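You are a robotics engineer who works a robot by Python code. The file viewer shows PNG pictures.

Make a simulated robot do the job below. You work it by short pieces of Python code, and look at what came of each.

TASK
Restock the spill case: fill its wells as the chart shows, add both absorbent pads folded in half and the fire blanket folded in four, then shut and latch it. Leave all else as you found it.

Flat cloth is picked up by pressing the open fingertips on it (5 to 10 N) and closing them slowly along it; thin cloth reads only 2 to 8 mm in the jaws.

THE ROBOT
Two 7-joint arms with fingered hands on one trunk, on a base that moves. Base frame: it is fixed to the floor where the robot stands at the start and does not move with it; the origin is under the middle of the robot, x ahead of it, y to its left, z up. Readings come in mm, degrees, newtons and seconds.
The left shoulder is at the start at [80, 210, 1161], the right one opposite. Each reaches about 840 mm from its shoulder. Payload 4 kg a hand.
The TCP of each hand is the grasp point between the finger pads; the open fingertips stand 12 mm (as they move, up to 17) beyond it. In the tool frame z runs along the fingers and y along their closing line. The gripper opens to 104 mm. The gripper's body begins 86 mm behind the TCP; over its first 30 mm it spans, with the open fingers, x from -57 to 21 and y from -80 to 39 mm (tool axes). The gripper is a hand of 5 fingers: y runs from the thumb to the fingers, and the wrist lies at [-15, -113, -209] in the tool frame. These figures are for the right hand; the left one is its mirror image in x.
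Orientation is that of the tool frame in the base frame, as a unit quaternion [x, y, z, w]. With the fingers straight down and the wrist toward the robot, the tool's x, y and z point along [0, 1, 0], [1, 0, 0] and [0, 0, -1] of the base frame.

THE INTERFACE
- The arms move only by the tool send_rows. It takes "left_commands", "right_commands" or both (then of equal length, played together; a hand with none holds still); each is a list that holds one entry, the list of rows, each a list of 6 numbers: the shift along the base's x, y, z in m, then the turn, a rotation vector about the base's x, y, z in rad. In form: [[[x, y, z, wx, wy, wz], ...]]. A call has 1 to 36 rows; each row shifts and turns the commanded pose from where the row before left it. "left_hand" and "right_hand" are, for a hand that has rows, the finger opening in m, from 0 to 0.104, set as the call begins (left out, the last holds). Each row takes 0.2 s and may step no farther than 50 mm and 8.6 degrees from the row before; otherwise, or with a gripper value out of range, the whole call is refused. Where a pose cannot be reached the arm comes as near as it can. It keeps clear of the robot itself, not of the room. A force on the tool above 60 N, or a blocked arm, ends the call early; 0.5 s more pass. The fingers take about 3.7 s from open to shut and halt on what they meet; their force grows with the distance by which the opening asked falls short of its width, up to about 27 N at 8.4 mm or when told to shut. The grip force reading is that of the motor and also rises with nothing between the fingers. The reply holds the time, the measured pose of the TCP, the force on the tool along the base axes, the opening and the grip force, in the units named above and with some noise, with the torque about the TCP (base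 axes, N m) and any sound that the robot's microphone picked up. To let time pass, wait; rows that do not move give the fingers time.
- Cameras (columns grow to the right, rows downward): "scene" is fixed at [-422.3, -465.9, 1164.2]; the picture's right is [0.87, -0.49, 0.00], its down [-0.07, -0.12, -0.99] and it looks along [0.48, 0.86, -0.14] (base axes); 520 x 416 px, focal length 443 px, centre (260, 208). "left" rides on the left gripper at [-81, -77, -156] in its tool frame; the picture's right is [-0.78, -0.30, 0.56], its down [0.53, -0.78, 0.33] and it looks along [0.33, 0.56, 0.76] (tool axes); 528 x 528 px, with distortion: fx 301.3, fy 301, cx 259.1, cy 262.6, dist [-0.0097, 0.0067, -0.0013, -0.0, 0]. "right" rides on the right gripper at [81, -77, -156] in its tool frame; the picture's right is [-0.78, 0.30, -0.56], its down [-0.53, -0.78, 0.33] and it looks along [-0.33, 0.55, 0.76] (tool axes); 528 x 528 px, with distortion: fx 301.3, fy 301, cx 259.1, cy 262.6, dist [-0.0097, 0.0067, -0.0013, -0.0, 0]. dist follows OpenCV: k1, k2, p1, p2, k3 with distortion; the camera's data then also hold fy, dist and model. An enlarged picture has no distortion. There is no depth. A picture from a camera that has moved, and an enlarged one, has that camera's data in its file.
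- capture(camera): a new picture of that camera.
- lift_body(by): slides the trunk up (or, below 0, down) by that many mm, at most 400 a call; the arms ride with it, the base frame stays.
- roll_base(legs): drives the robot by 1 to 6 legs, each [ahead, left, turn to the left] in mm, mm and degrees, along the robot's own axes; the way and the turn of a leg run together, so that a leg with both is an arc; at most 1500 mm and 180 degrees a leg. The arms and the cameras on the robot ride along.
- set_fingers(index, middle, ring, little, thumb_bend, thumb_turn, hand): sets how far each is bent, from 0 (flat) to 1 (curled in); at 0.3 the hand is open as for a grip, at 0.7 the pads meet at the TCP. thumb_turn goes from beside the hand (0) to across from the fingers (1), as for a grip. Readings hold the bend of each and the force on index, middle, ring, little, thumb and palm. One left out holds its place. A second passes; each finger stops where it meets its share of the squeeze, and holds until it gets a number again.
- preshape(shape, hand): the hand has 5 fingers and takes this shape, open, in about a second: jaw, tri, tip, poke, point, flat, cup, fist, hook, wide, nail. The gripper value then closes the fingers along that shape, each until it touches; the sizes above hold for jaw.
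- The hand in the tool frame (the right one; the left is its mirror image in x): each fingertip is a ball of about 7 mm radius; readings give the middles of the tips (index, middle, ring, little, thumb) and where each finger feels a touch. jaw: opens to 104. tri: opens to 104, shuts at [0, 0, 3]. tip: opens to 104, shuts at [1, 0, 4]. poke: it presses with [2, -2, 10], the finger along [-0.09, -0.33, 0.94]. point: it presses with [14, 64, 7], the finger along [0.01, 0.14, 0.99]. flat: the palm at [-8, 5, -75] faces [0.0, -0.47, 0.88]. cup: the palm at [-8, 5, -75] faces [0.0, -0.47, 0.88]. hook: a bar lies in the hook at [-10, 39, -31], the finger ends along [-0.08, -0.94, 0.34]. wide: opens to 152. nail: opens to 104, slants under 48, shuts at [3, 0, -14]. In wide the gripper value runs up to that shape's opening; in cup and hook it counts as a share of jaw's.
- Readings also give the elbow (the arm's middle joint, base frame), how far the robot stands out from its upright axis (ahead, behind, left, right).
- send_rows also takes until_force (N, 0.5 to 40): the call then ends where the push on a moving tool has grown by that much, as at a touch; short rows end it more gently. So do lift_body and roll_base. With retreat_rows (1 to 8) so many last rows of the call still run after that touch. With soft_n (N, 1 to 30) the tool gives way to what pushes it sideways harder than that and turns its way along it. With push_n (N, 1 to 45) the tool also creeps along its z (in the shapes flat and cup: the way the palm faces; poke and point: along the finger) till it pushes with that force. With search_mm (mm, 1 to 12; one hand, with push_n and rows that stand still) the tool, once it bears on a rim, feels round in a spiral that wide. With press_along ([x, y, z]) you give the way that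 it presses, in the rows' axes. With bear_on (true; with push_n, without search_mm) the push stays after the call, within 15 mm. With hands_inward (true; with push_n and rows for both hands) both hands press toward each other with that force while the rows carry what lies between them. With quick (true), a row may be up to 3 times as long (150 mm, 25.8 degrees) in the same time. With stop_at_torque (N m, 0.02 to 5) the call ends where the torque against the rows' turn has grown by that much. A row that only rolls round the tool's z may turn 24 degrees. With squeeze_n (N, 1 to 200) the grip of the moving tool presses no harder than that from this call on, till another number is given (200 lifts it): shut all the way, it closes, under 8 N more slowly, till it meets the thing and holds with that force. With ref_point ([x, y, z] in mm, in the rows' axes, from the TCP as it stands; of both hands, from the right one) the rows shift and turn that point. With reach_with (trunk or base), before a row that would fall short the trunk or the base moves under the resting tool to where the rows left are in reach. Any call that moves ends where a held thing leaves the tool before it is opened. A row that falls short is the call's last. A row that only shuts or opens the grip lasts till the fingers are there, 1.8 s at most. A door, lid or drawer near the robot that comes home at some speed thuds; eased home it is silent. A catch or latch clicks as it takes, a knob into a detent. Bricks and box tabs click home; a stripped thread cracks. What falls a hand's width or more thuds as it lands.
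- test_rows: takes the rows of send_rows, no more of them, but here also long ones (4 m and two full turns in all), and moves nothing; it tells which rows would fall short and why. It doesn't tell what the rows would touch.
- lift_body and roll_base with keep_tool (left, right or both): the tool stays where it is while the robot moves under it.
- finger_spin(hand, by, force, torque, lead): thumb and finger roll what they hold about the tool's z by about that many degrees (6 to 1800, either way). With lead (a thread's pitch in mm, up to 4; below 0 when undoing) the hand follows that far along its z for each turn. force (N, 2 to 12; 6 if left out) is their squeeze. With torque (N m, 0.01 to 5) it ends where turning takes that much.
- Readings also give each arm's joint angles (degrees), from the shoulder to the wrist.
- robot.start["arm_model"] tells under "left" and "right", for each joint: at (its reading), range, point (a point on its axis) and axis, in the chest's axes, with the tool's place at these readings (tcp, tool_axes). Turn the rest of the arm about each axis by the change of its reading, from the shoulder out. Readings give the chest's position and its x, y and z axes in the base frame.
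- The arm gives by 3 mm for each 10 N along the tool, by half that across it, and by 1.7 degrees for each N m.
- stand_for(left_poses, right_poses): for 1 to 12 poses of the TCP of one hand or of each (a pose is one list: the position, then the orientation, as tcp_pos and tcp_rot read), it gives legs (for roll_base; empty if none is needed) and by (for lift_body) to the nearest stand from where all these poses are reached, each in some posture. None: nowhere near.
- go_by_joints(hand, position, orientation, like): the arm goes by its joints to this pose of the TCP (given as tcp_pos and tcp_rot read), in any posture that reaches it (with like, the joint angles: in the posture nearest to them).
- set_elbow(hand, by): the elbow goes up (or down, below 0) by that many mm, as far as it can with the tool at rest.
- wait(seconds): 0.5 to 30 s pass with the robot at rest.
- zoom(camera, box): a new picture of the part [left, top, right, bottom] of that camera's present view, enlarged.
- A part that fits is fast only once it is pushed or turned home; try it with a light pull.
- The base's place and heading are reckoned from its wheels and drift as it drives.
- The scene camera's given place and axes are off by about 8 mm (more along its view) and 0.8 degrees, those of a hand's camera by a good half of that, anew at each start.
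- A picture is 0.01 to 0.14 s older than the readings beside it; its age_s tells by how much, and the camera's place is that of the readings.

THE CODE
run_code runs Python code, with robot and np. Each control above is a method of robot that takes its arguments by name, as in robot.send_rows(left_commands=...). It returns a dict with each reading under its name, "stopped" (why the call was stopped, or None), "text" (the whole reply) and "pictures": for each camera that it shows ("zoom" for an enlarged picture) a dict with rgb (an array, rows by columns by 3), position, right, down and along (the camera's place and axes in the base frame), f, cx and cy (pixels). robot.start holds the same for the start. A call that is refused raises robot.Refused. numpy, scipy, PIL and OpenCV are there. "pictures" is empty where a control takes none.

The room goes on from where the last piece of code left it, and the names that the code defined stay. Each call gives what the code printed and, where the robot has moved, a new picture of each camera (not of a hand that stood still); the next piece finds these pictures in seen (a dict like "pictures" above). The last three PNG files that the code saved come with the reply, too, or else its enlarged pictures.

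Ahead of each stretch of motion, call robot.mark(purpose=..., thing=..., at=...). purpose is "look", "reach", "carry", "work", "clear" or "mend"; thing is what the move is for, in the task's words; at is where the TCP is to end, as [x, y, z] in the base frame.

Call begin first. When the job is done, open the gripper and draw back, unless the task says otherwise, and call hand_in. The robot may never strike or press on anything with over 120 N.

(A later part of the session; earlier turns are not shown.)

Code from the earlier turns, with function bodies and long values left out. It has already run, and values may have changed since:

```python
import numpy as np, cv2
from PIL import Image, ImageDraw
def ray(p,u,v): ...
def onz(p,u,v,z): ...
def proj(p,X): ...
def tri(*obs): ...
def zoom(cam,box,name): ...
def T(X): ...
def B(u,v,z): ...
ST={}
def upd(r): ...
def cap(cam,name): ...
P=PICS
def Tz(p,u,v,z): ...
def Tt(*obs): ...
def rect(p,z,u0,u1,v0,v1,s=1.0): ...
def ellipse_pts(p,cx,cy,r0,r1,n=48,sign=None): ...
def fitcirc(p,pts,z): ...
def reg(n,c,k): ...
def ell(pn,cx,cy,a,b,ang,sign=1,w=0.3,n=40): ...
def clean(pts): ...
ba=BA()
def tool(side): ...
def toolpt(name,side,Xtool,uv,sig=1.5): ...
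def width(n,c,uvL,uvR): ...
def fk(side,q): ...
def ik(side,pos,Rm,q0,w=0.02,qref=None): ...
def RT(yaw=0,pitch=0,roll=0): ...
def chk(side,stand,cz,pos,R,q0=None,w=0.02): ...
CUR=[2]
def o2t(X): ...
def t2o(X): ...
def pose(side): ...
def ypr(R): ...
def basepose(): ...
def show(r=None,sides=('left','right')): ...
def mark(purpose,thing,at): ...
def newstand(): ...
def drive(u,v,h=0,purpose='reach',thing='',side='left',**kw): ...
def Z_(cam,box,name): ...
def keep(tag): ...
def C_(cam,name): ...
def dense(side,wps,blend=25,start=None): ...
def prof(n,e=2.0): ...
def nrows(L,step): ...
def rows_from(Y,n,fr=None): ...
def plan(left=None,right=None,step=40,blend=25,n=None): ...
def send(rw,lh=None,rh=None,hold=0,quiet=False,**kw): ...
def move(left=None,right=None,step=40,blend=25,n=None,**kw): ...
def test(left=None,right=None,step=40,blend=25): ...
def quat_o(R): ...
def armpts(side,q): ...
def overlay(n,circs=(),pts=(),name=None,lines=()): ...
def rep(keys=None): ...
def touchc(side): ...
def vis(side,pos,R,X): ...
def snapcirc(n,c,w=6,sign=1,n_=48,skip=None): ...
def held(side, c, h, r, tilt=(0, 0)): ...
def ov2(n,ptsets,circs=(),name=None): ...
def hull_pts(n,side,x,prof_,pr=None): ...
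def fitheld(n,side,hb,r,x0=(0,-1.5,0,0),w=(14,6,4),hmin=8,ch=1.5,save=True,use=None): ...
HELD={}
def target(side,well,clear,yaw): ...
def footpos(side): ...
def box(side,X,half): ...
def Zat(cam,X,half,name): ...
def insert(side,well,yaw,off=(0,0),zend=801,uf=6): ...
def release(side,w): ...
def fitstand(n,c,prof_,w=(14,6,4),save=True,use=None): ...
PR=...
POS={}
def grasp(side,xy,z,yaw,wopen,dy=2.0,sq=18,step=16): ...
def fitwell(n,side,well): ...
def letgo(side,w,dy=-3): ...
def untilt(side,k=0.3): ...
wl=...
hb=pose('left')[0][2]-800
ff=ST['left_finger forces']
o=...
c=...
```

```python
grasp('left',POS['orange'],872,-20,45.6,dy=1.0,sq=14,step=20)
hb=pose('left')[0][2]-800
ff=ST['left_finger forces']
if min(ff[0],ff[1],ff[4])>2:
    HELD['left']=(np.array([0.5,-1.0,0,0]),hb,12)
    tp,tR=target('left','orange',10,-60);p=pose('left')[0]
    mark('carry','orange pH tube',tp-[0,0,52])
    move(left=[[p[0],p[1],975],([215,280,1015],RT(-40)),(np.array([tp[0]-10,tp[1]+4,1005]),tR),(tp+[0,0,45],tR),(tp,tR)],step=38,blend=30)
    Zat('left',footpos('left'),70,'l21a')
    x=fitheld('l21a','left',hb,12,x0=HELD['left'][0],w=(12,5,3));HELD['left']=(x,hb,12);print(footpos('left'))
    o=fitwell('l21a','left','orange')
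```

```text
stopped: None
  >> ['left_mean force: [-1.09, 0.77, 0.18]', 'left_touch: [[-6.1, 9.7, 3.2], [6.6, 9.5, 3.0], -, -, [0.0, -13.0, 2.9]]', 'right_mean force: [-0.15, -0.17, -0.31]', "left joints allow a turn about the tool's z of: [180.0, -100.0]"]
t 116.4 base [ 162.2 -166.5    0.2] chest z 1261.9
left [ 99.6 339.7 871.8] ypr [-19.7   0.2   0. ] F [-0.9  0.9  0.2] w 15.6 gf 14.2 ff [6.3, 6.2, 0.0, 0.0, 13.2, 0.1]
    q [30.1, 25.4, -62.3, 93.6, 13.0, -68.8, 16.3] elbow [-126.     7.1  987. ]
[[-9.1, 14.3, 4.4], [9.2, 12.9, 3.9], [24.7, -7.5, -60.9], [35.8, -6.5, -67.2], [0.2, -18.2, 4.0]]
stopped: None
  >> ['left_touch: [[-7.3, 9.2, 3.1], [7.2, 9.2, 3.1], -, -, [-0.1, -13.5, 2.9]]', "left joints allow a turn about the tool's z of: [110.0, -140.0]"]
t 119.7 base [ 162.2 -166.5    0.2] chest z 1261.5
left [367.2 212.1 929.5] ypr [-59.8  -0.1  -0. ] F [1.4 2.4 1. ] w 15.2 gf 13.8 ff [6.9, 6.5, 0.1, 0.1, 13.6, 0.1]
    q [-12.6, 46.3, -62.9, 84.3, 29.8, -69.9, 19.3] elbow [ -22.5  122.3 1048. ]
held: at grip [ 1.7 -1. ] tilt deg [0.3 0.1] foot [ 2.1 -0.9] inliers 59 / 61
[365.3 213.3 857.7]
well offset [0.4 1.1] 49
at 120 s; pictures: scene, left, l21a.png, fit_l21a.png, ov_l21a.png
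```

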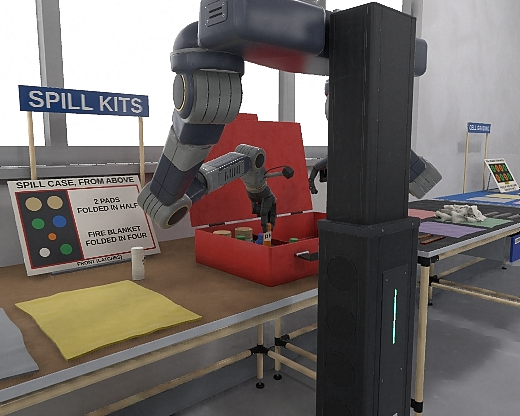

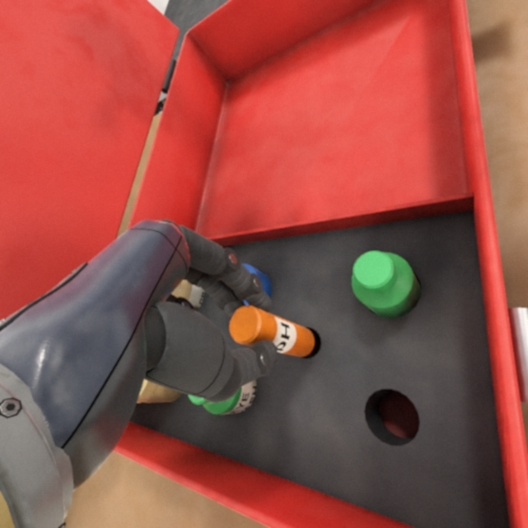

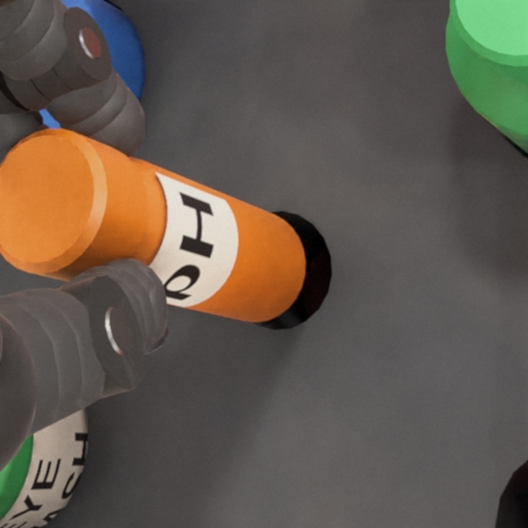

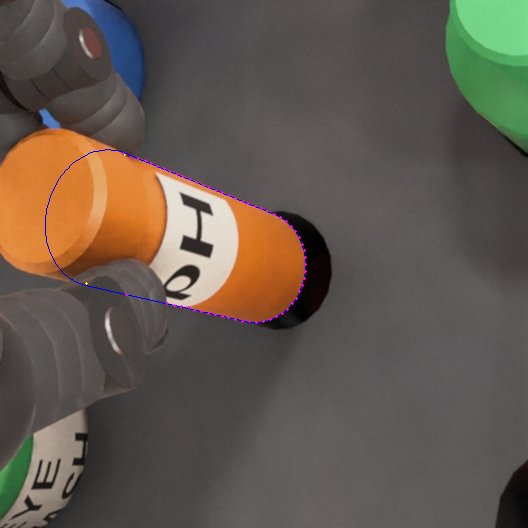

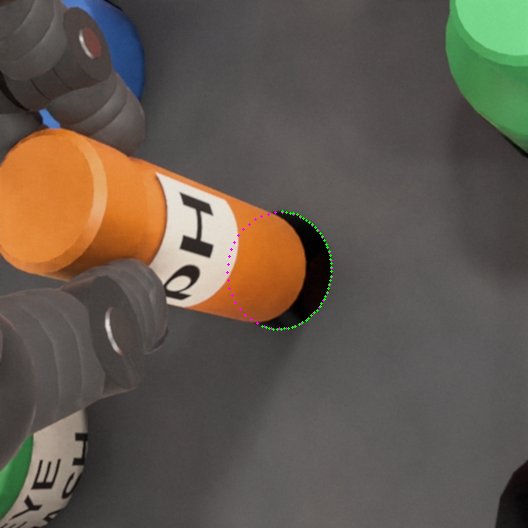

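```python
keep('21')
r=insert('left','orange',-60,off=o,zend=802)
if footpos('left')[2]<808:
    p=pose('left')[0];mark('clear','orange pH tube',[p[0],p[1],955])
    letgo('left',34,-1);p=pose('left')[0];c=ba.par['white'][:2]+[2,2]
    mark('reach','white tube (waste bags)',[c[0],c[1],874])
    move(left=[[p[0],p[1],955],([210,300,972],RT(-35)),([c[0],c[1],932],RT(-12))],blend=40,lh=52,step=38)
    Zat('left',[c[0],c[1],855],70,'l22a')
    POS['white']=fitstand('l22a',c,PR['white'])
```

```text
stopped: None
  >> ['left_touch: [[-6.3, 9.5, 1.5], [6.7, 9.0, 1.8], -, -, [0.8, -12.9, 2.1]]', "left joints allow a turn about the tool's z of: [100.0, -130.0]"]
t 122.6 base [ 162.2 -166.5    0.2] chest z 1261.6
left [367.4 212.6 876.4] ypr [-60.3   0.1  -0.5] F [0.  0.2 5.6] w 15.6 gf 14.2 ff [6.8, 6.5, 0.1, 0.0, 13.6, 0.0]
    q [-12.0, 41.1, -64.5, 78.9, 27.2, -61.6, 16.4] elbow [ -29.6  103.2 1030. ]
foot [366.  213.5 804.6] well [365.6 212.1 847.3]
let go: w 33.4 [0.0, 0.0, 0.0, 0.0, 0.0, 0.1] [0.0, 0.4, -0.2]
stopped: None
  >> ["left joints allow a turn about the tool's z of: [140.0, -150.0]"]
t 128.3 base [ 162.2 -166.5    0.2] chest z 1261.9
left [ 40.7 392.5 933. ] ypr [-11.9   0.2   0.5] F [ 0.3  0.1 -0.6] w 49.8 gf 0.1 ff [0.0, 0.1, 0.1, 0.0, 0.1, 0.0]
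    q [28.4, 36.7, -53.2, 91.3, 19.1, -76.6, 17.9] elbow [-145.1   52.8 1014. ]
stands at [ 37.9 391.3] was [ 40.6 392.6] inliers 105 / 128
at 128 s; pictures: scene, left, l22a.png, fit_l22a.png
```

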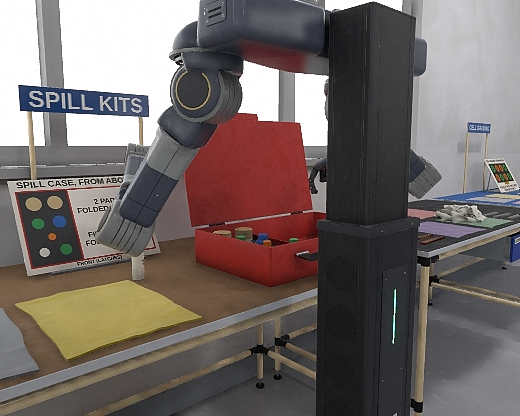

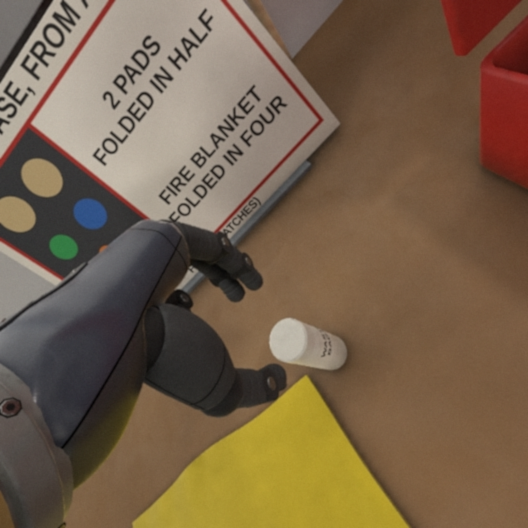

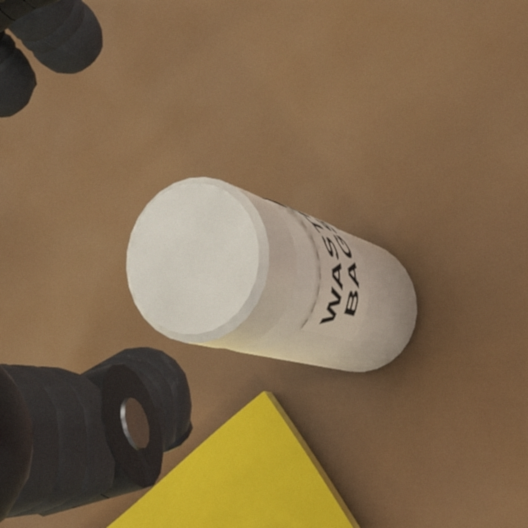

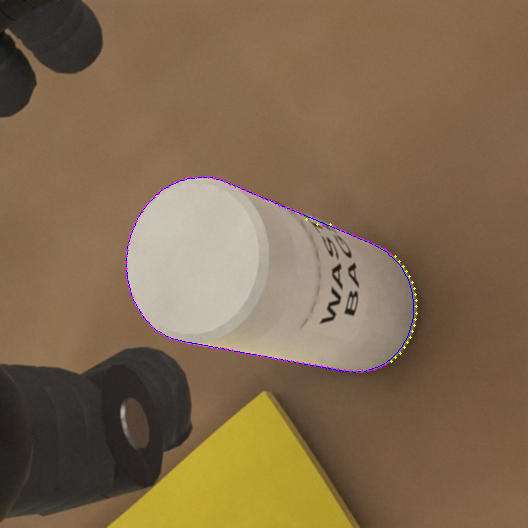

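```python
keep('22')
grasp('left',POS['white'],875,-12,50,dy=1.4,sq=15,step=20)
hb=pose('left')[0][2]-800
ff=ST['left_finger forces']
if min(ff[0],ff[1],ff[4])>2:
    HELD['left']=(np.array([1.2,-1.4,0,0]),hb,16.5)
    tp,tR=target('left','white',10,-50);p=pose('left')[0]
    mark('carry','white tube (waste bags)',tp-[0,0,52])
    move(left=[[p[0],p[1],940],([170,285,1015],RT(-32)),(np.array([tp[0]-8,tp[1]+6,1010]),tR),(tp+[0,0,45],tR),(tp,tR)],step=38,blend=32)
    Zat('left',footpos('left'),80,'l23a')
    x=fitheld('l23a','left',hb,16.5,x0=HELD['left'][0],w=(12,5,3));HELD['left']=(x,hb,16.5);print(footpos('left'))
    o=fitwell('l23a','left','white')
```

```text
stopped: None
  >> ['left_mean force: [0.08, 1.73, -0.06]', 'left_touch: [[-8.3, 13.4, 3.0], [7.5, 11.3, 2.1], -, -, [0.9, -17.9, 1.1]]', 'right_mean force: [-1.77, -0.59, 0.33]', "left joints allow a turn about the tool's z of: [120.0, -140.0]"]
t 131.8 base [ 162.2 -166.5    0.2] chest z 1261.8
left [ 38.  392.3 875. ] ypr [-11.9  -0.2  -0.1] F [ 0.4  1.7 -0.2] w 22.0 gf 11.7 ff [6.7, 4.1, 0.0, 0.0, 10.6, 0.0]
    q [30.5, 31.4, -55.7, 85.6, 16.7, -67.3, 15.7] elbow [-138.7   29.5 1000. ]
[[-8.5, 16.8, 4.9], [8.7, 15.4, 4.1], [24.4, -7.5, -60.4], [35.3, -8.1, -65.3], [0.7, -22.8, 2.4]]
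stopped: None
  >> ['left_touch: [[-7.5, 12.5, 3.1], [6.5, 11.1, 3.2], -, -, [-0.2, -17.8, 1.1]]', "left joints allow a turn about the tool's z of: [200.0, -60.0]"]
t 135.5 base [ 162.2 -166.5    0.2] chest z 1261.0
left [323.  144.5 931.8] ypr [-50.4   0.1  -0.2] F [-0.4  0.9 -1.2] w 21.3 gf 15.0 ff [9.8, 5.2, 0.0, 0.0, 14.3, 0.0]
    q [-7.2, 35.4, -69.5, 102.9, 14.4, -81.5, 34.3] elbow [ -48.2   81.8 1012.1]
held: at grip [ 0.3 -1.5] tilt deg [ 1.5 -1.8] foot [ 2.3 -3.9] inliers 58 / 64
[318.8 143.7 856.8]
well offset [1.1 1.3] 38
at 136 s; pictures: scene, left, l23a.png, fit_l23a.png, ov_l23a.png
```

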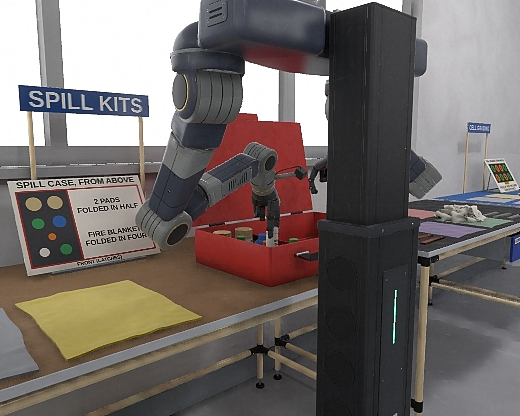

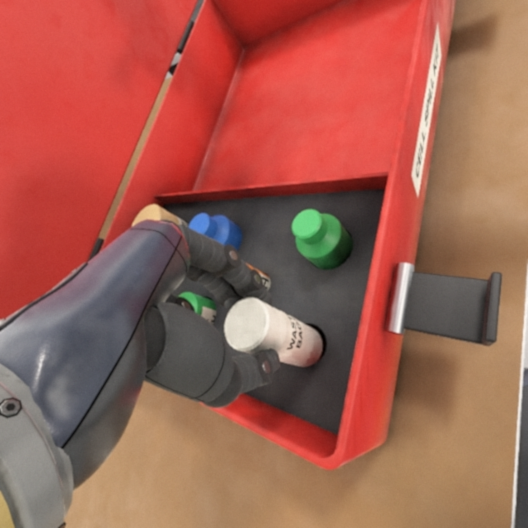

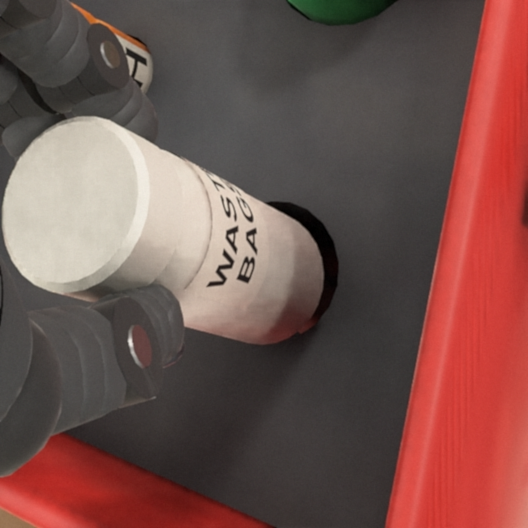

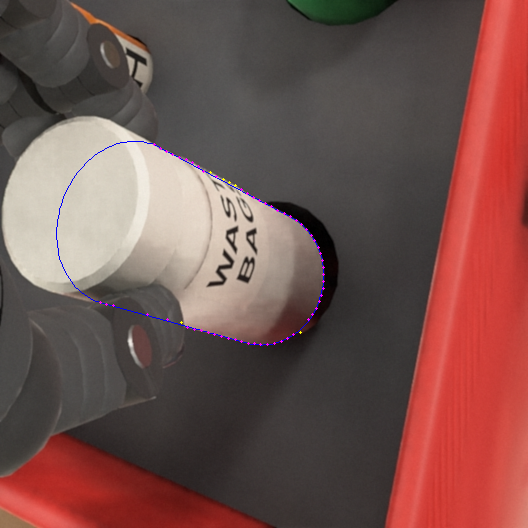

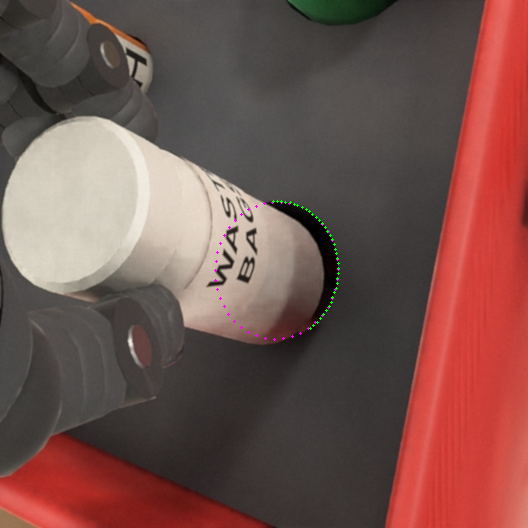

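```python
keep('23')
Z_('left',[330,230,528,428],'l23b')
untilt('left',0.85)
r=insert('left','white',-50,off=o,zend=802)
if footpos('left')[2]<808:
    p=pose('left')[0];mark('clear','white tube (waste bags)',[p[0],p[1],960])
    letgo('left',42,-1.5)
Z_('scene',[0,265,215,400],'s24a')
```

```text
stopped: stopped in row 12 (left hand): the force on the tool changed by as much as was asked; the commanded pose now lies on the row's line, as far along as the tool got
  >> ['left_touch: [[-8.0, 12.1, 2.5], [5.3, 11.0, 2.0], -, -, [0.6, -18.1, 1.7]]', "left joints allow a turn about the tool's z of: [200.0, -80.0]", "stopped in row 12 (left hand): the force on the tool changed by as much as was asked; the commanded pose now lies on the row's line, as far along as the tool got"]
t 139.0 base [ 162.2 -166.5    0.2] chest z 1261.6
left [323.3 148.1 880.2] ypr [-50.    1.4  -1.1] F [ 0.8  0.8 -0.2] w 21.7 gf 15.0 ff [10.6, 5.5, 0.0, 0.0, 14.6, 0.1]
    q [-1.6, 28.5, -74.8, 98.1, 9.0, -70.8, 32.8] elbow [-66.3  51.3 996. ]
foot [321.1 147.5 805.1] well [320.6 144.7 847.3]
let go: w 41.8 [0.0, 0.0, 0.1, 0.1, 0.1, 0.0] [0.6, 0.8, -0.1]
at 141 s; pictures: scene, left, l23b.png, s24a.png
```

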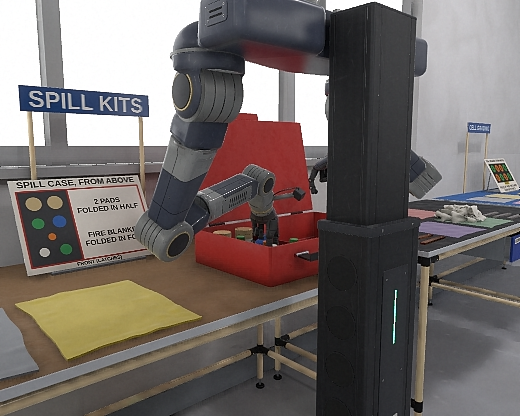

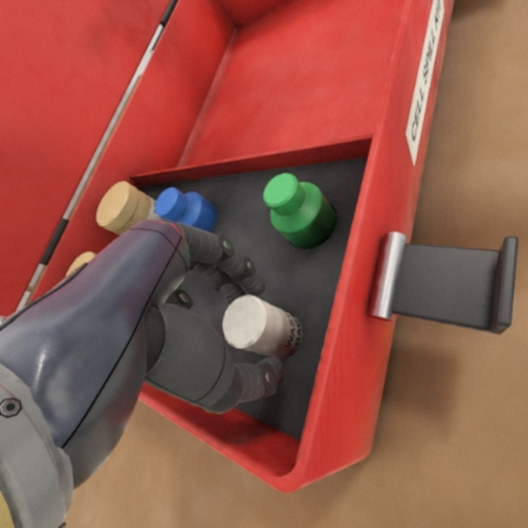

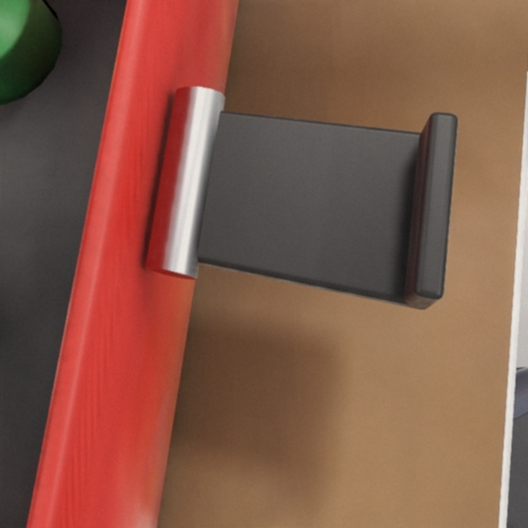

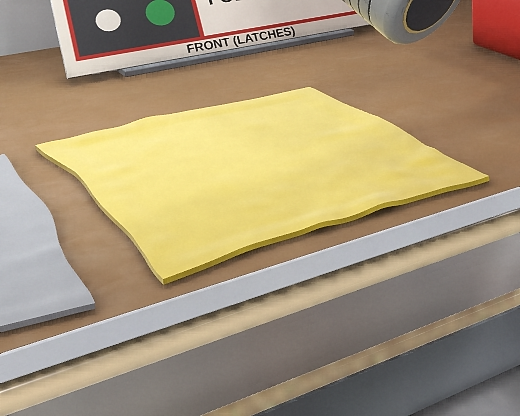

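```python
keep('24')
print({k:ba.par[k] for k in('yRR','yRL','yFL','yFR','gFR','gRR','gRL')})
print('floor corners',ba.onz('left21',[(229,82),(198,235)],805),ba.onz('right16',[(150,162)],805),ba.onz('left19',[(250,62)],805))
print('floor RR',ba.tri(('left21',229,82),('left19',250,62),('r1c',351,257),('left24',234,31)))
print('divider top rear',ba.tri(('right16',159,134),('r1a',400,97),('left23',155,195)),'front',ba.tri(('left21',472,198),('left23',388,178),('left24',371,137)))
print('rim RR',ba.tri(('r1c',438,190),('left21',185,32),('s3a',322,243)),'rim FR',ba.onz('s3b',(436,32),908))
print('rim FL outer/inner',ba.onz('left24',[(285,490),(293,470)],908),ba.onz('left23',[(332,469),(333,455)],908))
print('lid corners',ba.tri(('s3a',58,274),('right10',208,134),('left22',457,55)),ba.tri(('s3a',320,238),('r1c',443,177)))
for cz in (1260,1360,1440):
  for sv in (-230,-280):
    print(cz,sv,[ (np.round(chk('right',(0,sv,0),cz,[111,v,z],RT(0))[0][[3,5]]).tolist(),round(chk('right',(0,sv,0),cz,[111,v,z],RT(0))[1])) for v,z in((207,803),(207,1120),(390,1120),(390,990),(220,820))])
```

```text
{'yRR': array([  5.4, 386.2, 805.5]), 'yRL': array([-276.7,  384.4,  805.6]), 'yFL': array([-279.3,   21.9,  805.4]), 'yFR': array([  1.3,  24.4, 805.6]), 'gFR': array([-326.4,   16.5,  805.5]), 'gRR': array([-303.7,  379.3,  804.4]), 'gRL': array([-585.2,  391.8,  806.3])}
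floor corners [[831.5 433.  805. ]
 [516.3 427.2 805. ]] [473.4 434.7 805. ] [838.9 441.6 805. ]
floor RR (array([819.5, 426.6, 812.1]), [1.6, 4.9, 2.3, 4.2])
divider top rear (array([471.2, 429.7, 868.9]), [1.7, 1.8, 1.2]) front (array([451.1,  91.8, 893. ]), [3.2, 0.8, 3.3])
rim RR (array([830.9, 438.8, 907.1]), [2.1, 3.1, 3.0]) rim FR [825.9  85.5 908. ]
rim FL outer/inner [[259.5  87.  908. ]
 [267.6  85.7 908. ]] [[259.4  85.7 908. ]
 [266.   86.7 908. ]]
lid corners (array([256.2, 449.6, 913.8]), [1.3, 1.7, 0.4]) (array([832.5, 446. , 913.6]), [1.2, 1.2])
1260 -230 [([99.0, -60.0], 0), ([120.0, -103.0], 0), ([78.0, -96.0], 0), ([79.0, -84.0], 0), ([100.0, -64.0], 0)]
1260 -280 [([91.0, -61.0], 0), ([110.0, -106.0], 0), ([64.0, -89.0], 0), ([64.0, -77.0], 0), ([91.0, -65.0], 0)]
1360 -230 [([80.0, -42.0], 0), ([121.0, -108.0], 0), ([79.0, -88.0], 0), ([71.0, -69.0], 0), ([82.0, -45.0], 0)]
1360 -280 [([72.0, -43.0], 0), ([111.0, -103.0], 0), ([65.0, -81.0], 0), ([56.0, -63.0], 0), ([73.0, -46.0], 0)]
1440 -230 [([60.0, -28.0], 0), ([117.0, -91.0], 0), ([76.0, -77.0], 0), ([61.0, -56.0], 0), ([63.0, -31.0], 0)]
1440 -280 [([50.0, -28.0], 0), ([107.0, -89.0], 0), ([61.0, -71.0], 0), ([44.0, -49.0], 0), ([53.0, -31.0], 0)]
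at 141 s; pictures: none, as the robot has not moved
```

```python
p=pose('left')[0];mark('clear','white tube (waste bags)',p+[0,0,100])
show(robot.lift_body(by=100),())
b=basepose();SP=np.array([-138,-250.])
tl=np.array([-249,204,975.])-np.r_[SP,0]+[b[0],b[1],0];tr=np.array([-27,204,975.])-np.r_[SP,0]+[b[0],b[1],0]
print(tl,tr)
test(left=[(tl,RT(0))],right=[(tr,RT(0))])
```

```text
stopped: None
t 142.5 base [ 162.2 -166.5    0.2] chest z 1361.9
[ 51.2 287.5 975. ] [273.2 287.5 975. ]
12 rows: every row is in reach
left fingertips at the last pose, as now bent (base frame): [[-52.0, 684.0, 971.0], [-69.0, 681.0, 971.0], [-80.0, 644.0, 1030.0], [-91.0, 641.0, 1037.0], [-52.0, 626.0, 972.0]]
right fingertips at the last pose, as now bent (base frame): [[147.0, 724.0, 972.0], [165.0, 727.0, 972.0], [188.0, 687.0, 1031.0], [199.0, 688.0, 1038.0], [168.0, 654.0, 973.0]]
at 142 s; pictures: scene, right, left
```

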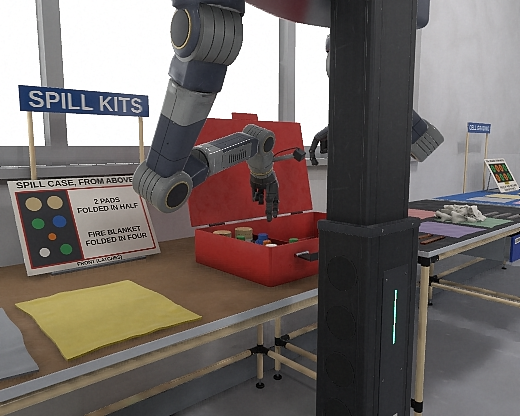

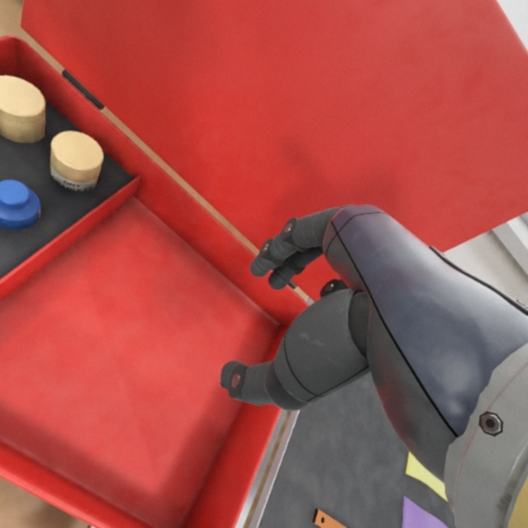

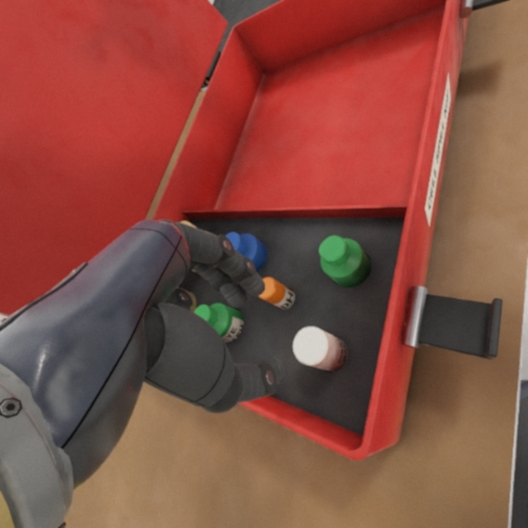

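```python
keep('25')
Z_('scene',[45,325,105,373],'s25a')
mark('reach','yellow absorbent pad',tl)
move(left=[(tl,RT(0))],right=[(tr,RT(0))],lh=64,rh=64,step=42)
show(drive(SP[0],SP[1],0,'reach','yellow absorbent pad'))
```

```text
stopped: None
  >> ["left joints allow a turn about the tool's z of: [220.0, -60.0]", "right joints allow a turn about the tool's z of: [60.0, -220.0]"]
t 145.9 base [ 162.2 -166.5    0.2] chest z 1361.8
left [ 50.2 287.3 976.1] ypr [ 0.1  0.2 -0. ] F [0.7 1.2 1. ] w 64.2 gf 0.1 ff [0.0, 0.1, 0.0, 0.0, 0.0, 0.1]
    q [48.1, 10.0, -73.3, 107.1, -6.9, -76.4, 27.1] elbow [ -97.1  -71.4 1065. ]
right [272.4 287.  975.6] ypr [ 0.1  0.1 -0. ] F [-0.8 -1.3 -0.2] w 63.5 gf 0.1 ff [0.0, 0.1, 0.0, 0.0, 0.0, 0.0]
    q [57.7, 17.0, -87.0, 107.9, -3.1, -77.1, 34.4] elbow [ 454.7  -53.6 1075. ]
stopped: None
t 148.5 base [-137.3 -246.5    0.4] chest z 1361.9
left [-252.  203.  976.] ypr [ 0.1  0.3 -0.1] F [0.4 0.3 0.9] w 64.2 gf 0.0 ff [0.0, 0.0, 0.1, 0.0, 0.0, 0.1]
    q [48.3, 9.8, -73.4, 107.2, -7.0, -76.3, 26.9] elbow [-397.3 -155.9 1065. ]
right [-30.2 202.9 976. ] ypr [ 0.1  0.1 -0.1] F [-0.1 -1.  -0.1] w 63.5 gf 0.0 ff [0.0, 0.0, 0.0, 0.0, 0.1, 0.1]
    q [57.6, 17.0, -87.0, 107.9, -3.2, -77.1, 34.4] elbow [ 152.7 -136.8 1075. ]
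at 149 s; pictures: scene, right, left, s25a.png
```

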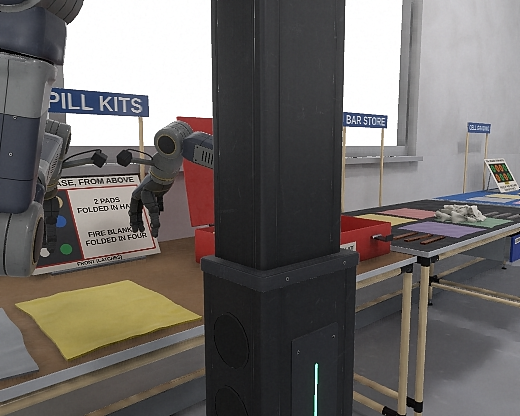

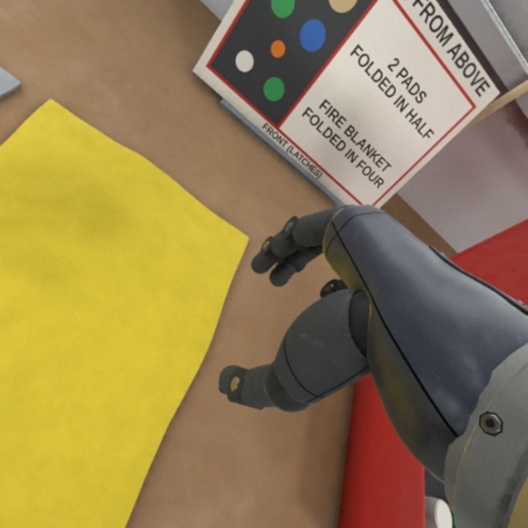

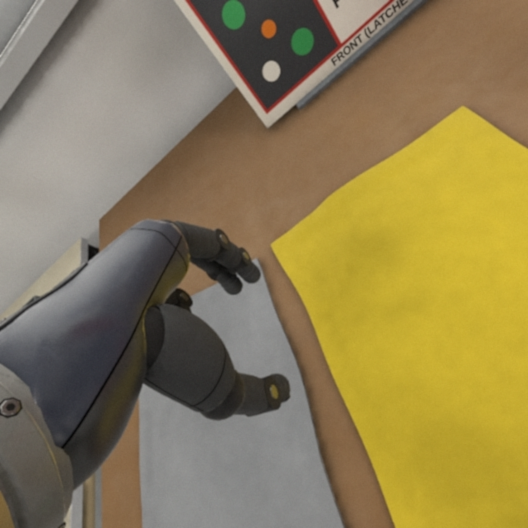

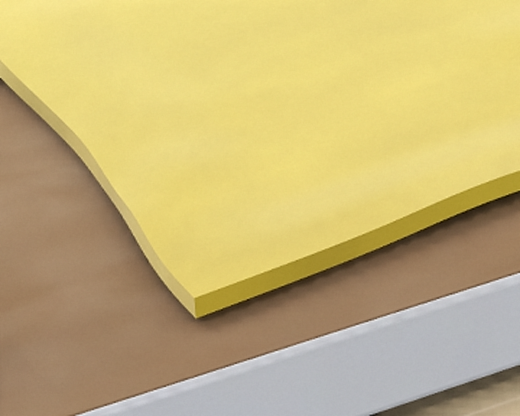

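```python
keep('26')
for nm,pts in dict(yel=[(122,152),(124,175),(83,227),(80,205)],grey=[(124,178),(131,200),(84,262),(83,235)],white=[(170,84),(178,96),(136,156),(130,135)],pink=[(180,99),(187,116),(140,186),(135,160)],green=[(232,190),(256,235),(166,343)]).items():
    print(nm,ba.onz('l0b',pts,805)[:,:2].round().tolist())
Z_('scene',[350,180,520,316],'s26a')
Z_('scene',[420,185,520,265],'s26b')
Z_('right',[348,100,528,280],'r26a')
```

```text
yel [[3133.0, 338.0], [2878.0, 350.0], [2933.0, 593.0], [3207.0, 606.0]]
grey [[2851.0, 353.0], [2588.0, 341.0], [2614.0, 595.0], [2857.0, 594.0]]
white [[3130.0, 47.0], [2905.0, 41.0], [2898.0, 279.0], [3193.0, 282.0]]
pink [[2854.0, 40.0], [2635.0, 46.0], [2599.0, 293.0], [2874.0, 288.0]]
green [[1867.0, 33.0], [1584.0, 34.0], [1608.0, 324.0]]
at 149 s; pictures: s26a.png, s26b.png, r26a.png
```

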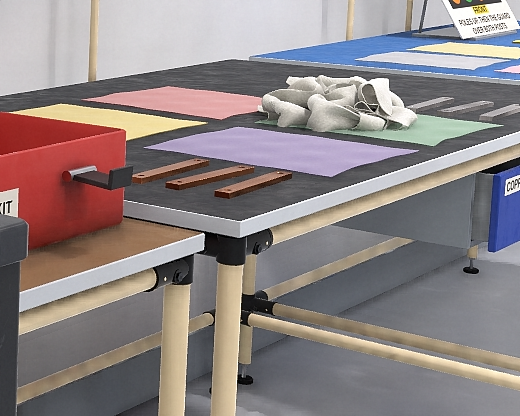

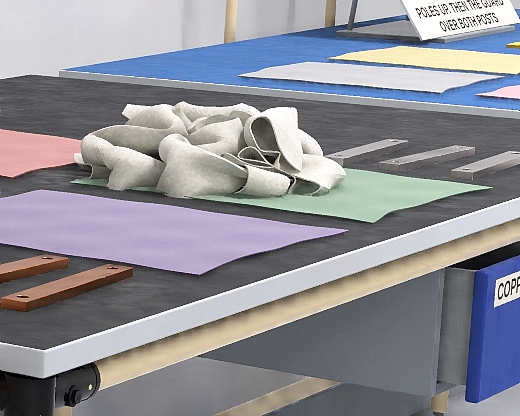

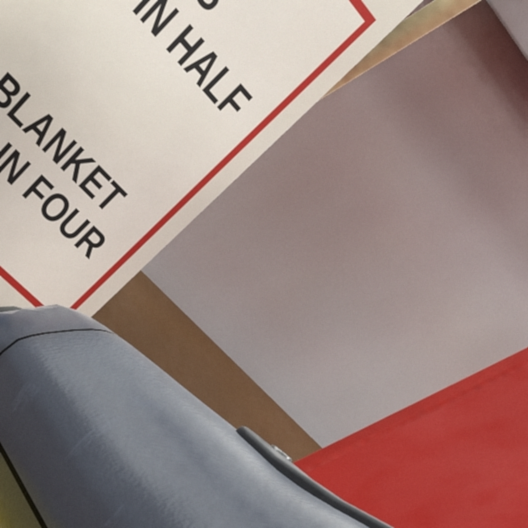

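```python
Z_('scene',[430,190,494,241],'s26c')
im=P['l0b']['rgb'][215:365,100:250];Image.fromarray(im).resize((750,750),Image.BICUBIC).save('heap_l0.png')
im=P['right1']['rgb'][200:310,430:528];Image.fromarray(im).resize((98*7,110*7),Image.BICUBIC).save('heap_r1.png')
print(ba.tri(('s26b',205,150),('l0b',172,283),('right1',487,250)))
print(ba.onz('l0b',[(160,240),(210,240),(215,270),(160,335),(130,300)],815))
```

```text
(array([1730.4,  248. ,  827. ]), [1.7, 2.1, 2.1])
[[2040.4  259.7  815. ]
 [1744.1  127.2  815. ]
 [1610.6  142.5  815. ]
 [1631.4  323.8  815. ]
 [1941.6  397.3  815. ]]
at 149 s; pictures: s26c.png, heap_l0.png, heap_r1.png
```

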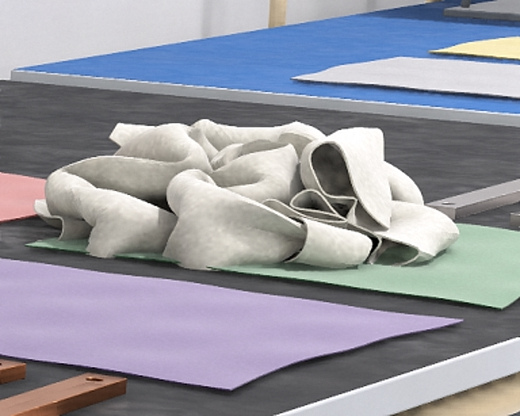

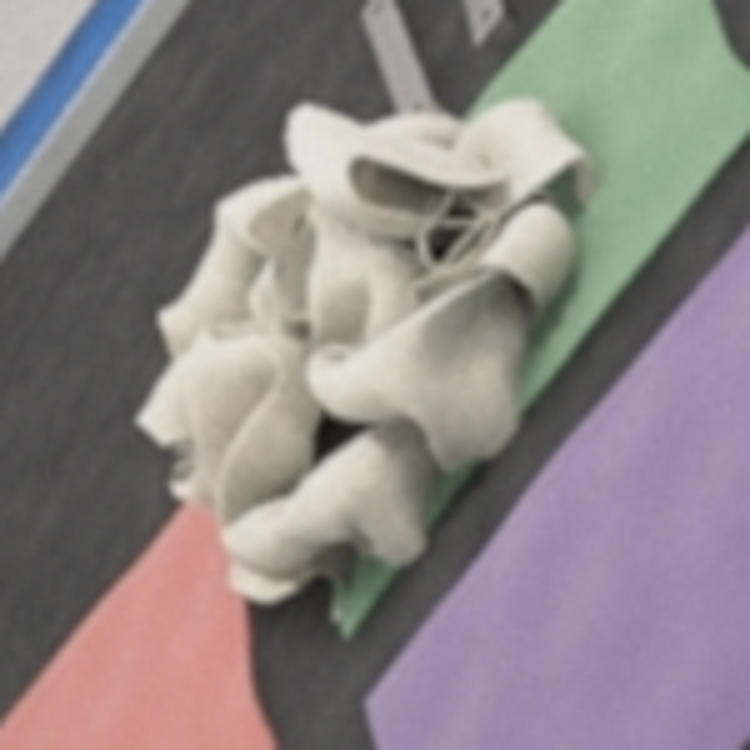

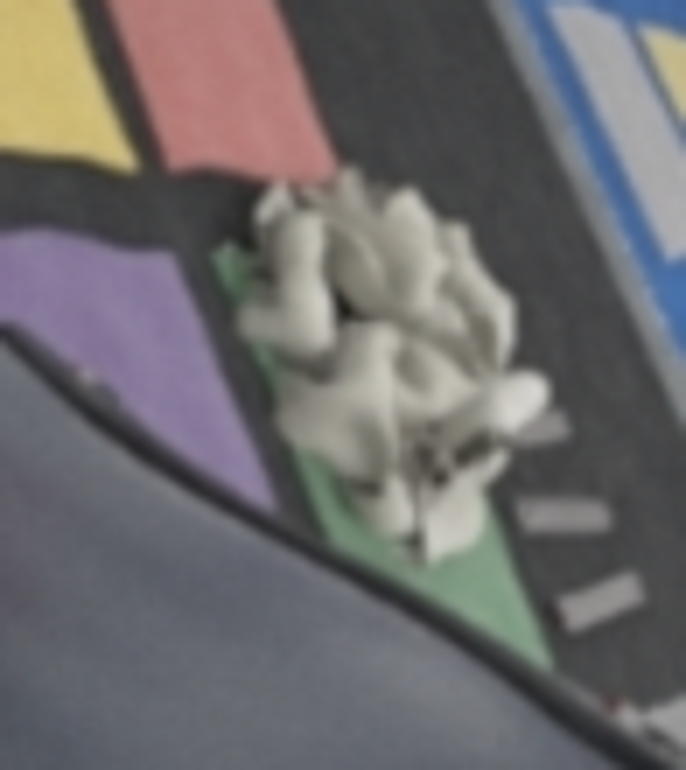

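```python
Z_('scene',[330,190,450,290],'s26d')
a=P['s0c']['rgb'][40:160,420:520];b_=P['s26d']['rgb'][40:160,420:520]
def nz(x): x=x.astype(float).mean(2);return (x-x.mean())/x.std()
d=np.clip(128+100*(nz(a)-nz(b_)),0,255).astype(np.uint8)
Image.fromarray(np.hstack([a,b_,np.dstack([d]*3)])).resize((1200,480),Image.BICUBIC).save('diff.png')
a=P['scene0']['rgb'][195:235,428:495];b_=P['scene26']['rgb'][195:235,428:495]
d=np.clip(128+100*(nz(a)-nz(b_)),0,255).astype(np.uint8)
Image.fromarray(np.vstack([a,b_,np.dstack([d]*3)])).resize((67*8,120*8),Image.BICUBIC).save('diff2.png')
Image.fromarray(P['left7']['rgb'][230:350,0:120]).resize((720,720),Image.BICUBIC).save('teal.png')
```

```text
at 149 s; pictures: diff.png, diff2.png, teal.png
```

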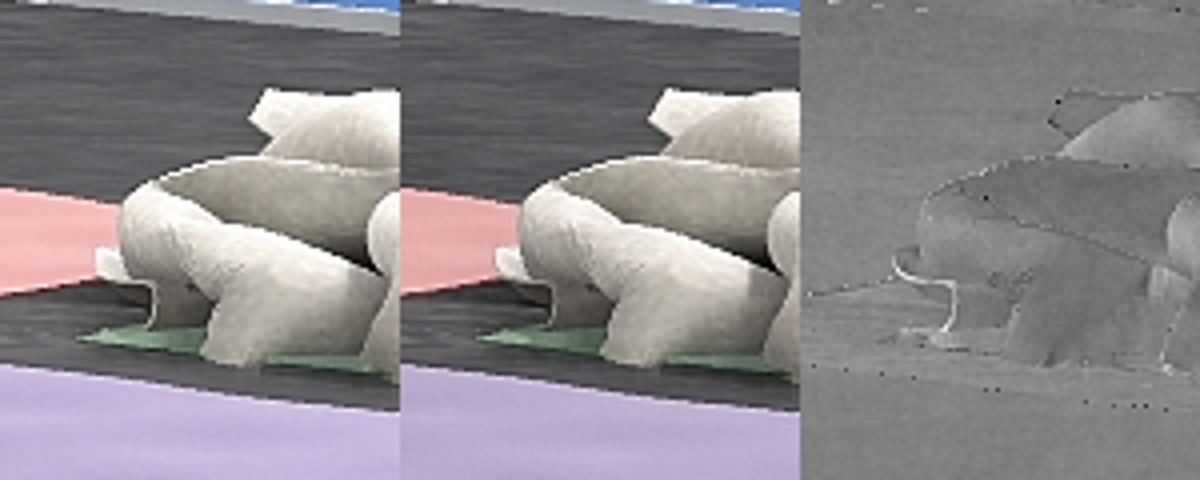

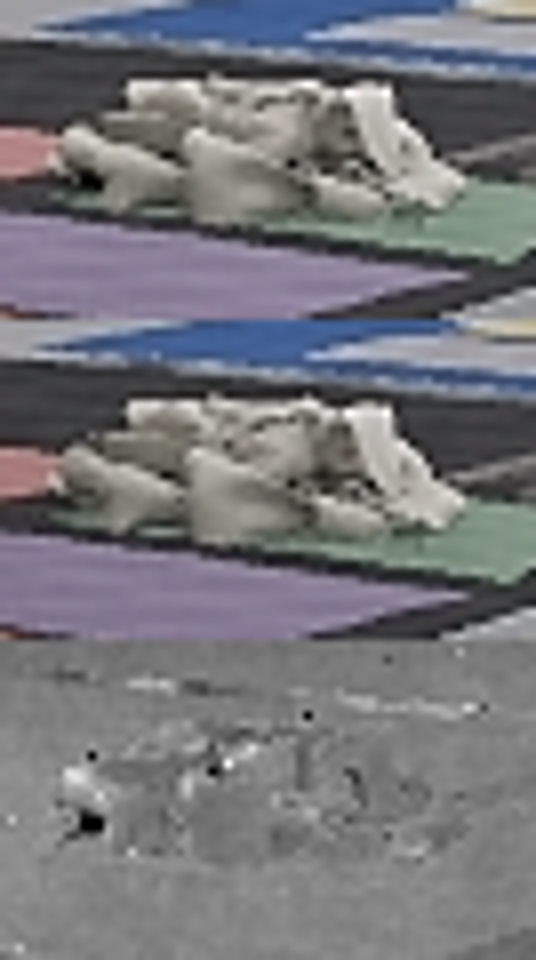

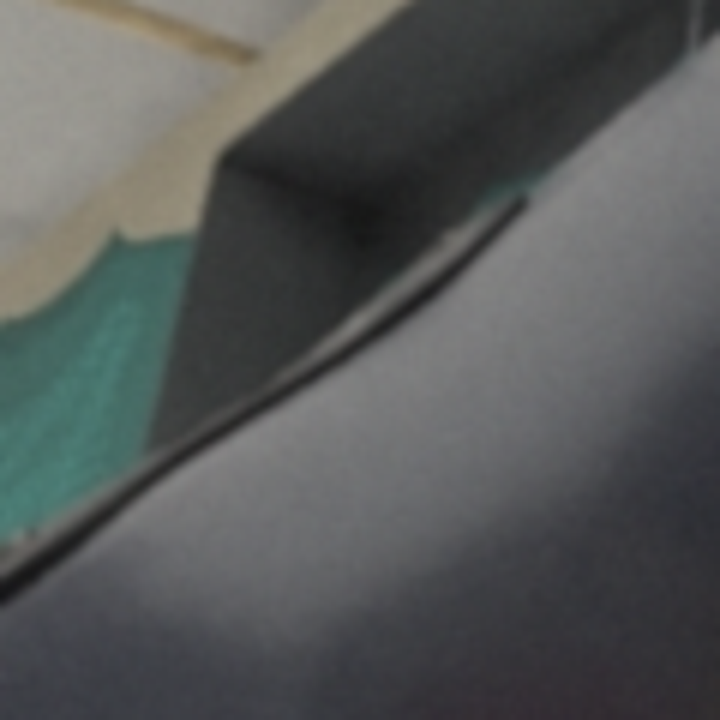

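```python
ba.point('yRL',('right26',51,98),('left26',270,245),sig=1.5);ba.point('yRR',('right26',249,237),('left26',463,105),sig=1.5);ba.point('gRR',('left26',258,258),('right26',21,82),sig=2)
ba.solve(['st%d'%CUR[0]]);rep(['st%d'%CUR[0]]);show()
def rect(n,z,u0,u1,v0,v1,s=1.0,grid=50,marks=()):
    uu,vv=np.meshgrid(np.arange(u0,u1,1/s),np.arange(v1,v0,-1/s));q=np.nan_to_num(ba.proj(n,np.dstack([uu,vv,z+0*uu])),nan=-9).astype(np.float32)
    im=cv2.remap(P[n]['rgb'],q[...,0],q[...,1],cv2.INTER_LINEAR)
    if grid:
        ov=im.copy()
        for u in range(int(np.ceil(u0/grid)*grid),int(u1),grid): x=int(round((u-u0)*s));cv2.line(ov,(x,0),(x,im.shape[0]),(0,255,255),1)
        for v in range(int(np.ceil(v0/grid)*grid),int(v1),grid): y=int(round((v1-v)*s));cv2.line(ov,(0,y),(im.shape[1],y),(0,255,255),1)
        im=cv2.addWeighted(im,0.75,ov,0.25,0)
        for u in range(int(np.ceil(u0/100)*100),int(u1),100): cv2.putText(im,str(u),(int((u-u0)*s)+2,12),0,0.4,(255,255,255),1)
        for v in range(int(np.ceil(v0/100)*100),int(v1),100): cv2.putText(im,str(v),(2,int((v1-v)*s)-2),0,0.4,(255,255,255),1)
    for m in marks: cv2.drawMarker(im,(int(round((m[0]-u0)*s)),int(round((v1-m[1])*s))),(255,0,0),cv2.MARKER_CROSS,9,1)
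    return im
mk=[ba.par[k] for k in('yRR','yRL','yFL','yFR')]
Image.fromarray(np.hstack([rect(n,805,-350,70,-20,440,1.1,marks=mk) for n in('left26','right26','s24a')])).save('rect.png')
```

```text
st5 [  -0.86 -371.65    9.67] [4.53 1.29 0.33]
[('s0c', 'bcorner', 1.2), ('l2c', 'yRR', 1.0), ('l1a', 'white', 1.7), ('l1a', 'tan', 1.0), ('l2c', 'green', 1.4), ('l3a', 'tan2', 1.4), ('l3a', 'gRL', 1.0), ('l4a', 'tan2', 1.0), ('r5a', 'tRL', 1.2), ('l10a', 'yRR', 1.0), ('l10a', 'white', 1.3), ('left26', 'yRR', 1.5), ('right26', 'gRR', 1.4)]
t 148.5 base [-139.9 -247.8   -0.2] chest z 1361.9
left [-250.3  202.8  976. ] ypr [-0.5  0.3 -0.1] F [0.4 0.3 0.9] w 64.2 gf 0.0 ff [0.0, 0.0, 0.1, 0.0, 0.0, 0.1]
    q [48.3, 9.8, -73.4, 107.2, -7.0, -76.3, 26.9] elbow [-399.1 -154.7 1065. ]
right [-28.5 200.5 976. ] ypr [-0.5  0.1 -0.1] F [-0.1 -1.  -0.1] w 63.5 gf 0.0 ff [0.0, 0.0, 0.0, 0.0, 0.1, 0.1]
    q [57.6, 17.0, -87.0, 107.9, -3.2, -77.1, 34.4] elbow [ 151.1 -140.9 1075. ]
at 149 s; pictures: rect.png
```

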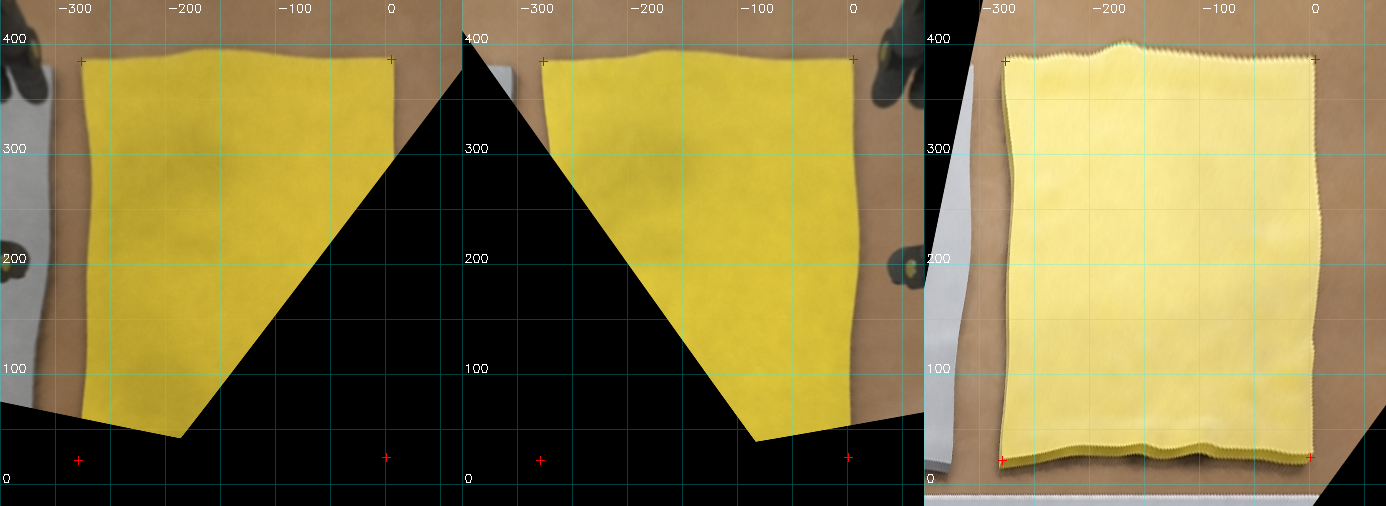

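```python
mark('reach','yellow absorbent pad',[-241,206,815])
move(left=[([-241,206,820],RT(0))],right=[([-21,206,820],RT(0))],step=34,quiet=True)
def still(sides,n): return {s:[[0]*6]*n for s in sides}
r=send(still(('left','right'),4),push_n=7)
print(ST['left_fingertips'],ST['right_fingertips'])
```

```text
stopped: None
  >> ['left_mean force: [0.54, 1.85, 1.63]', 'right_mean force: [-0.23, -0.9, 4.22]', "left joints allow a turn about the tool's z of: [160.0, -140.0]", "right joints allow a turn about the tool's z of: [60.0, -40.0]"]
t 151.6 base [-139.8 -247.8   -0.2] chest z 1361.8
left [-240.2  206.2  815. ] ypr [-0.   0.2 -0.1] F [1.7 1.9 3.5] w 64.6 gf 0.2 ff [0.1, 0.0, 0.0, 0.1, 0.0, 0.0]
    q [51.6, 0.2, -72.1, 78.9, -17.2, -44.9, 29.1] elbow [-361.  -187.5 1062. ]
right [-20.1 206.4 814.1] ypr [ 0.1  0.3 -0. ] F [-0.2 -1.9  7.6] w 63.5 gf 0.0 ff [0.0, 0.1, 0.1, 0.0, 0.0, 0.1]
    q [72.8, 12.5, -103.6, 80.0, -11.1, -45.9, 40.1] elbow [ 139.3 -168.3 1070. ]
[[-9.8, 38.4, 3.9], [7.7, 38.9, 3.9], [24.9, -7.2, -54.7], [36.2, -8.2, -61.7], [-0.2, -40.0, 1.8]] [[9.0, 39.5, 3.8], [-9.3, 38.9, 4.0], [-24.4, -6.5, -55.3], [-35.3, -7.2, -62.1], [0.4, -39.9, 3.2]]
at 152 s; pictures: scene, right, left
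```

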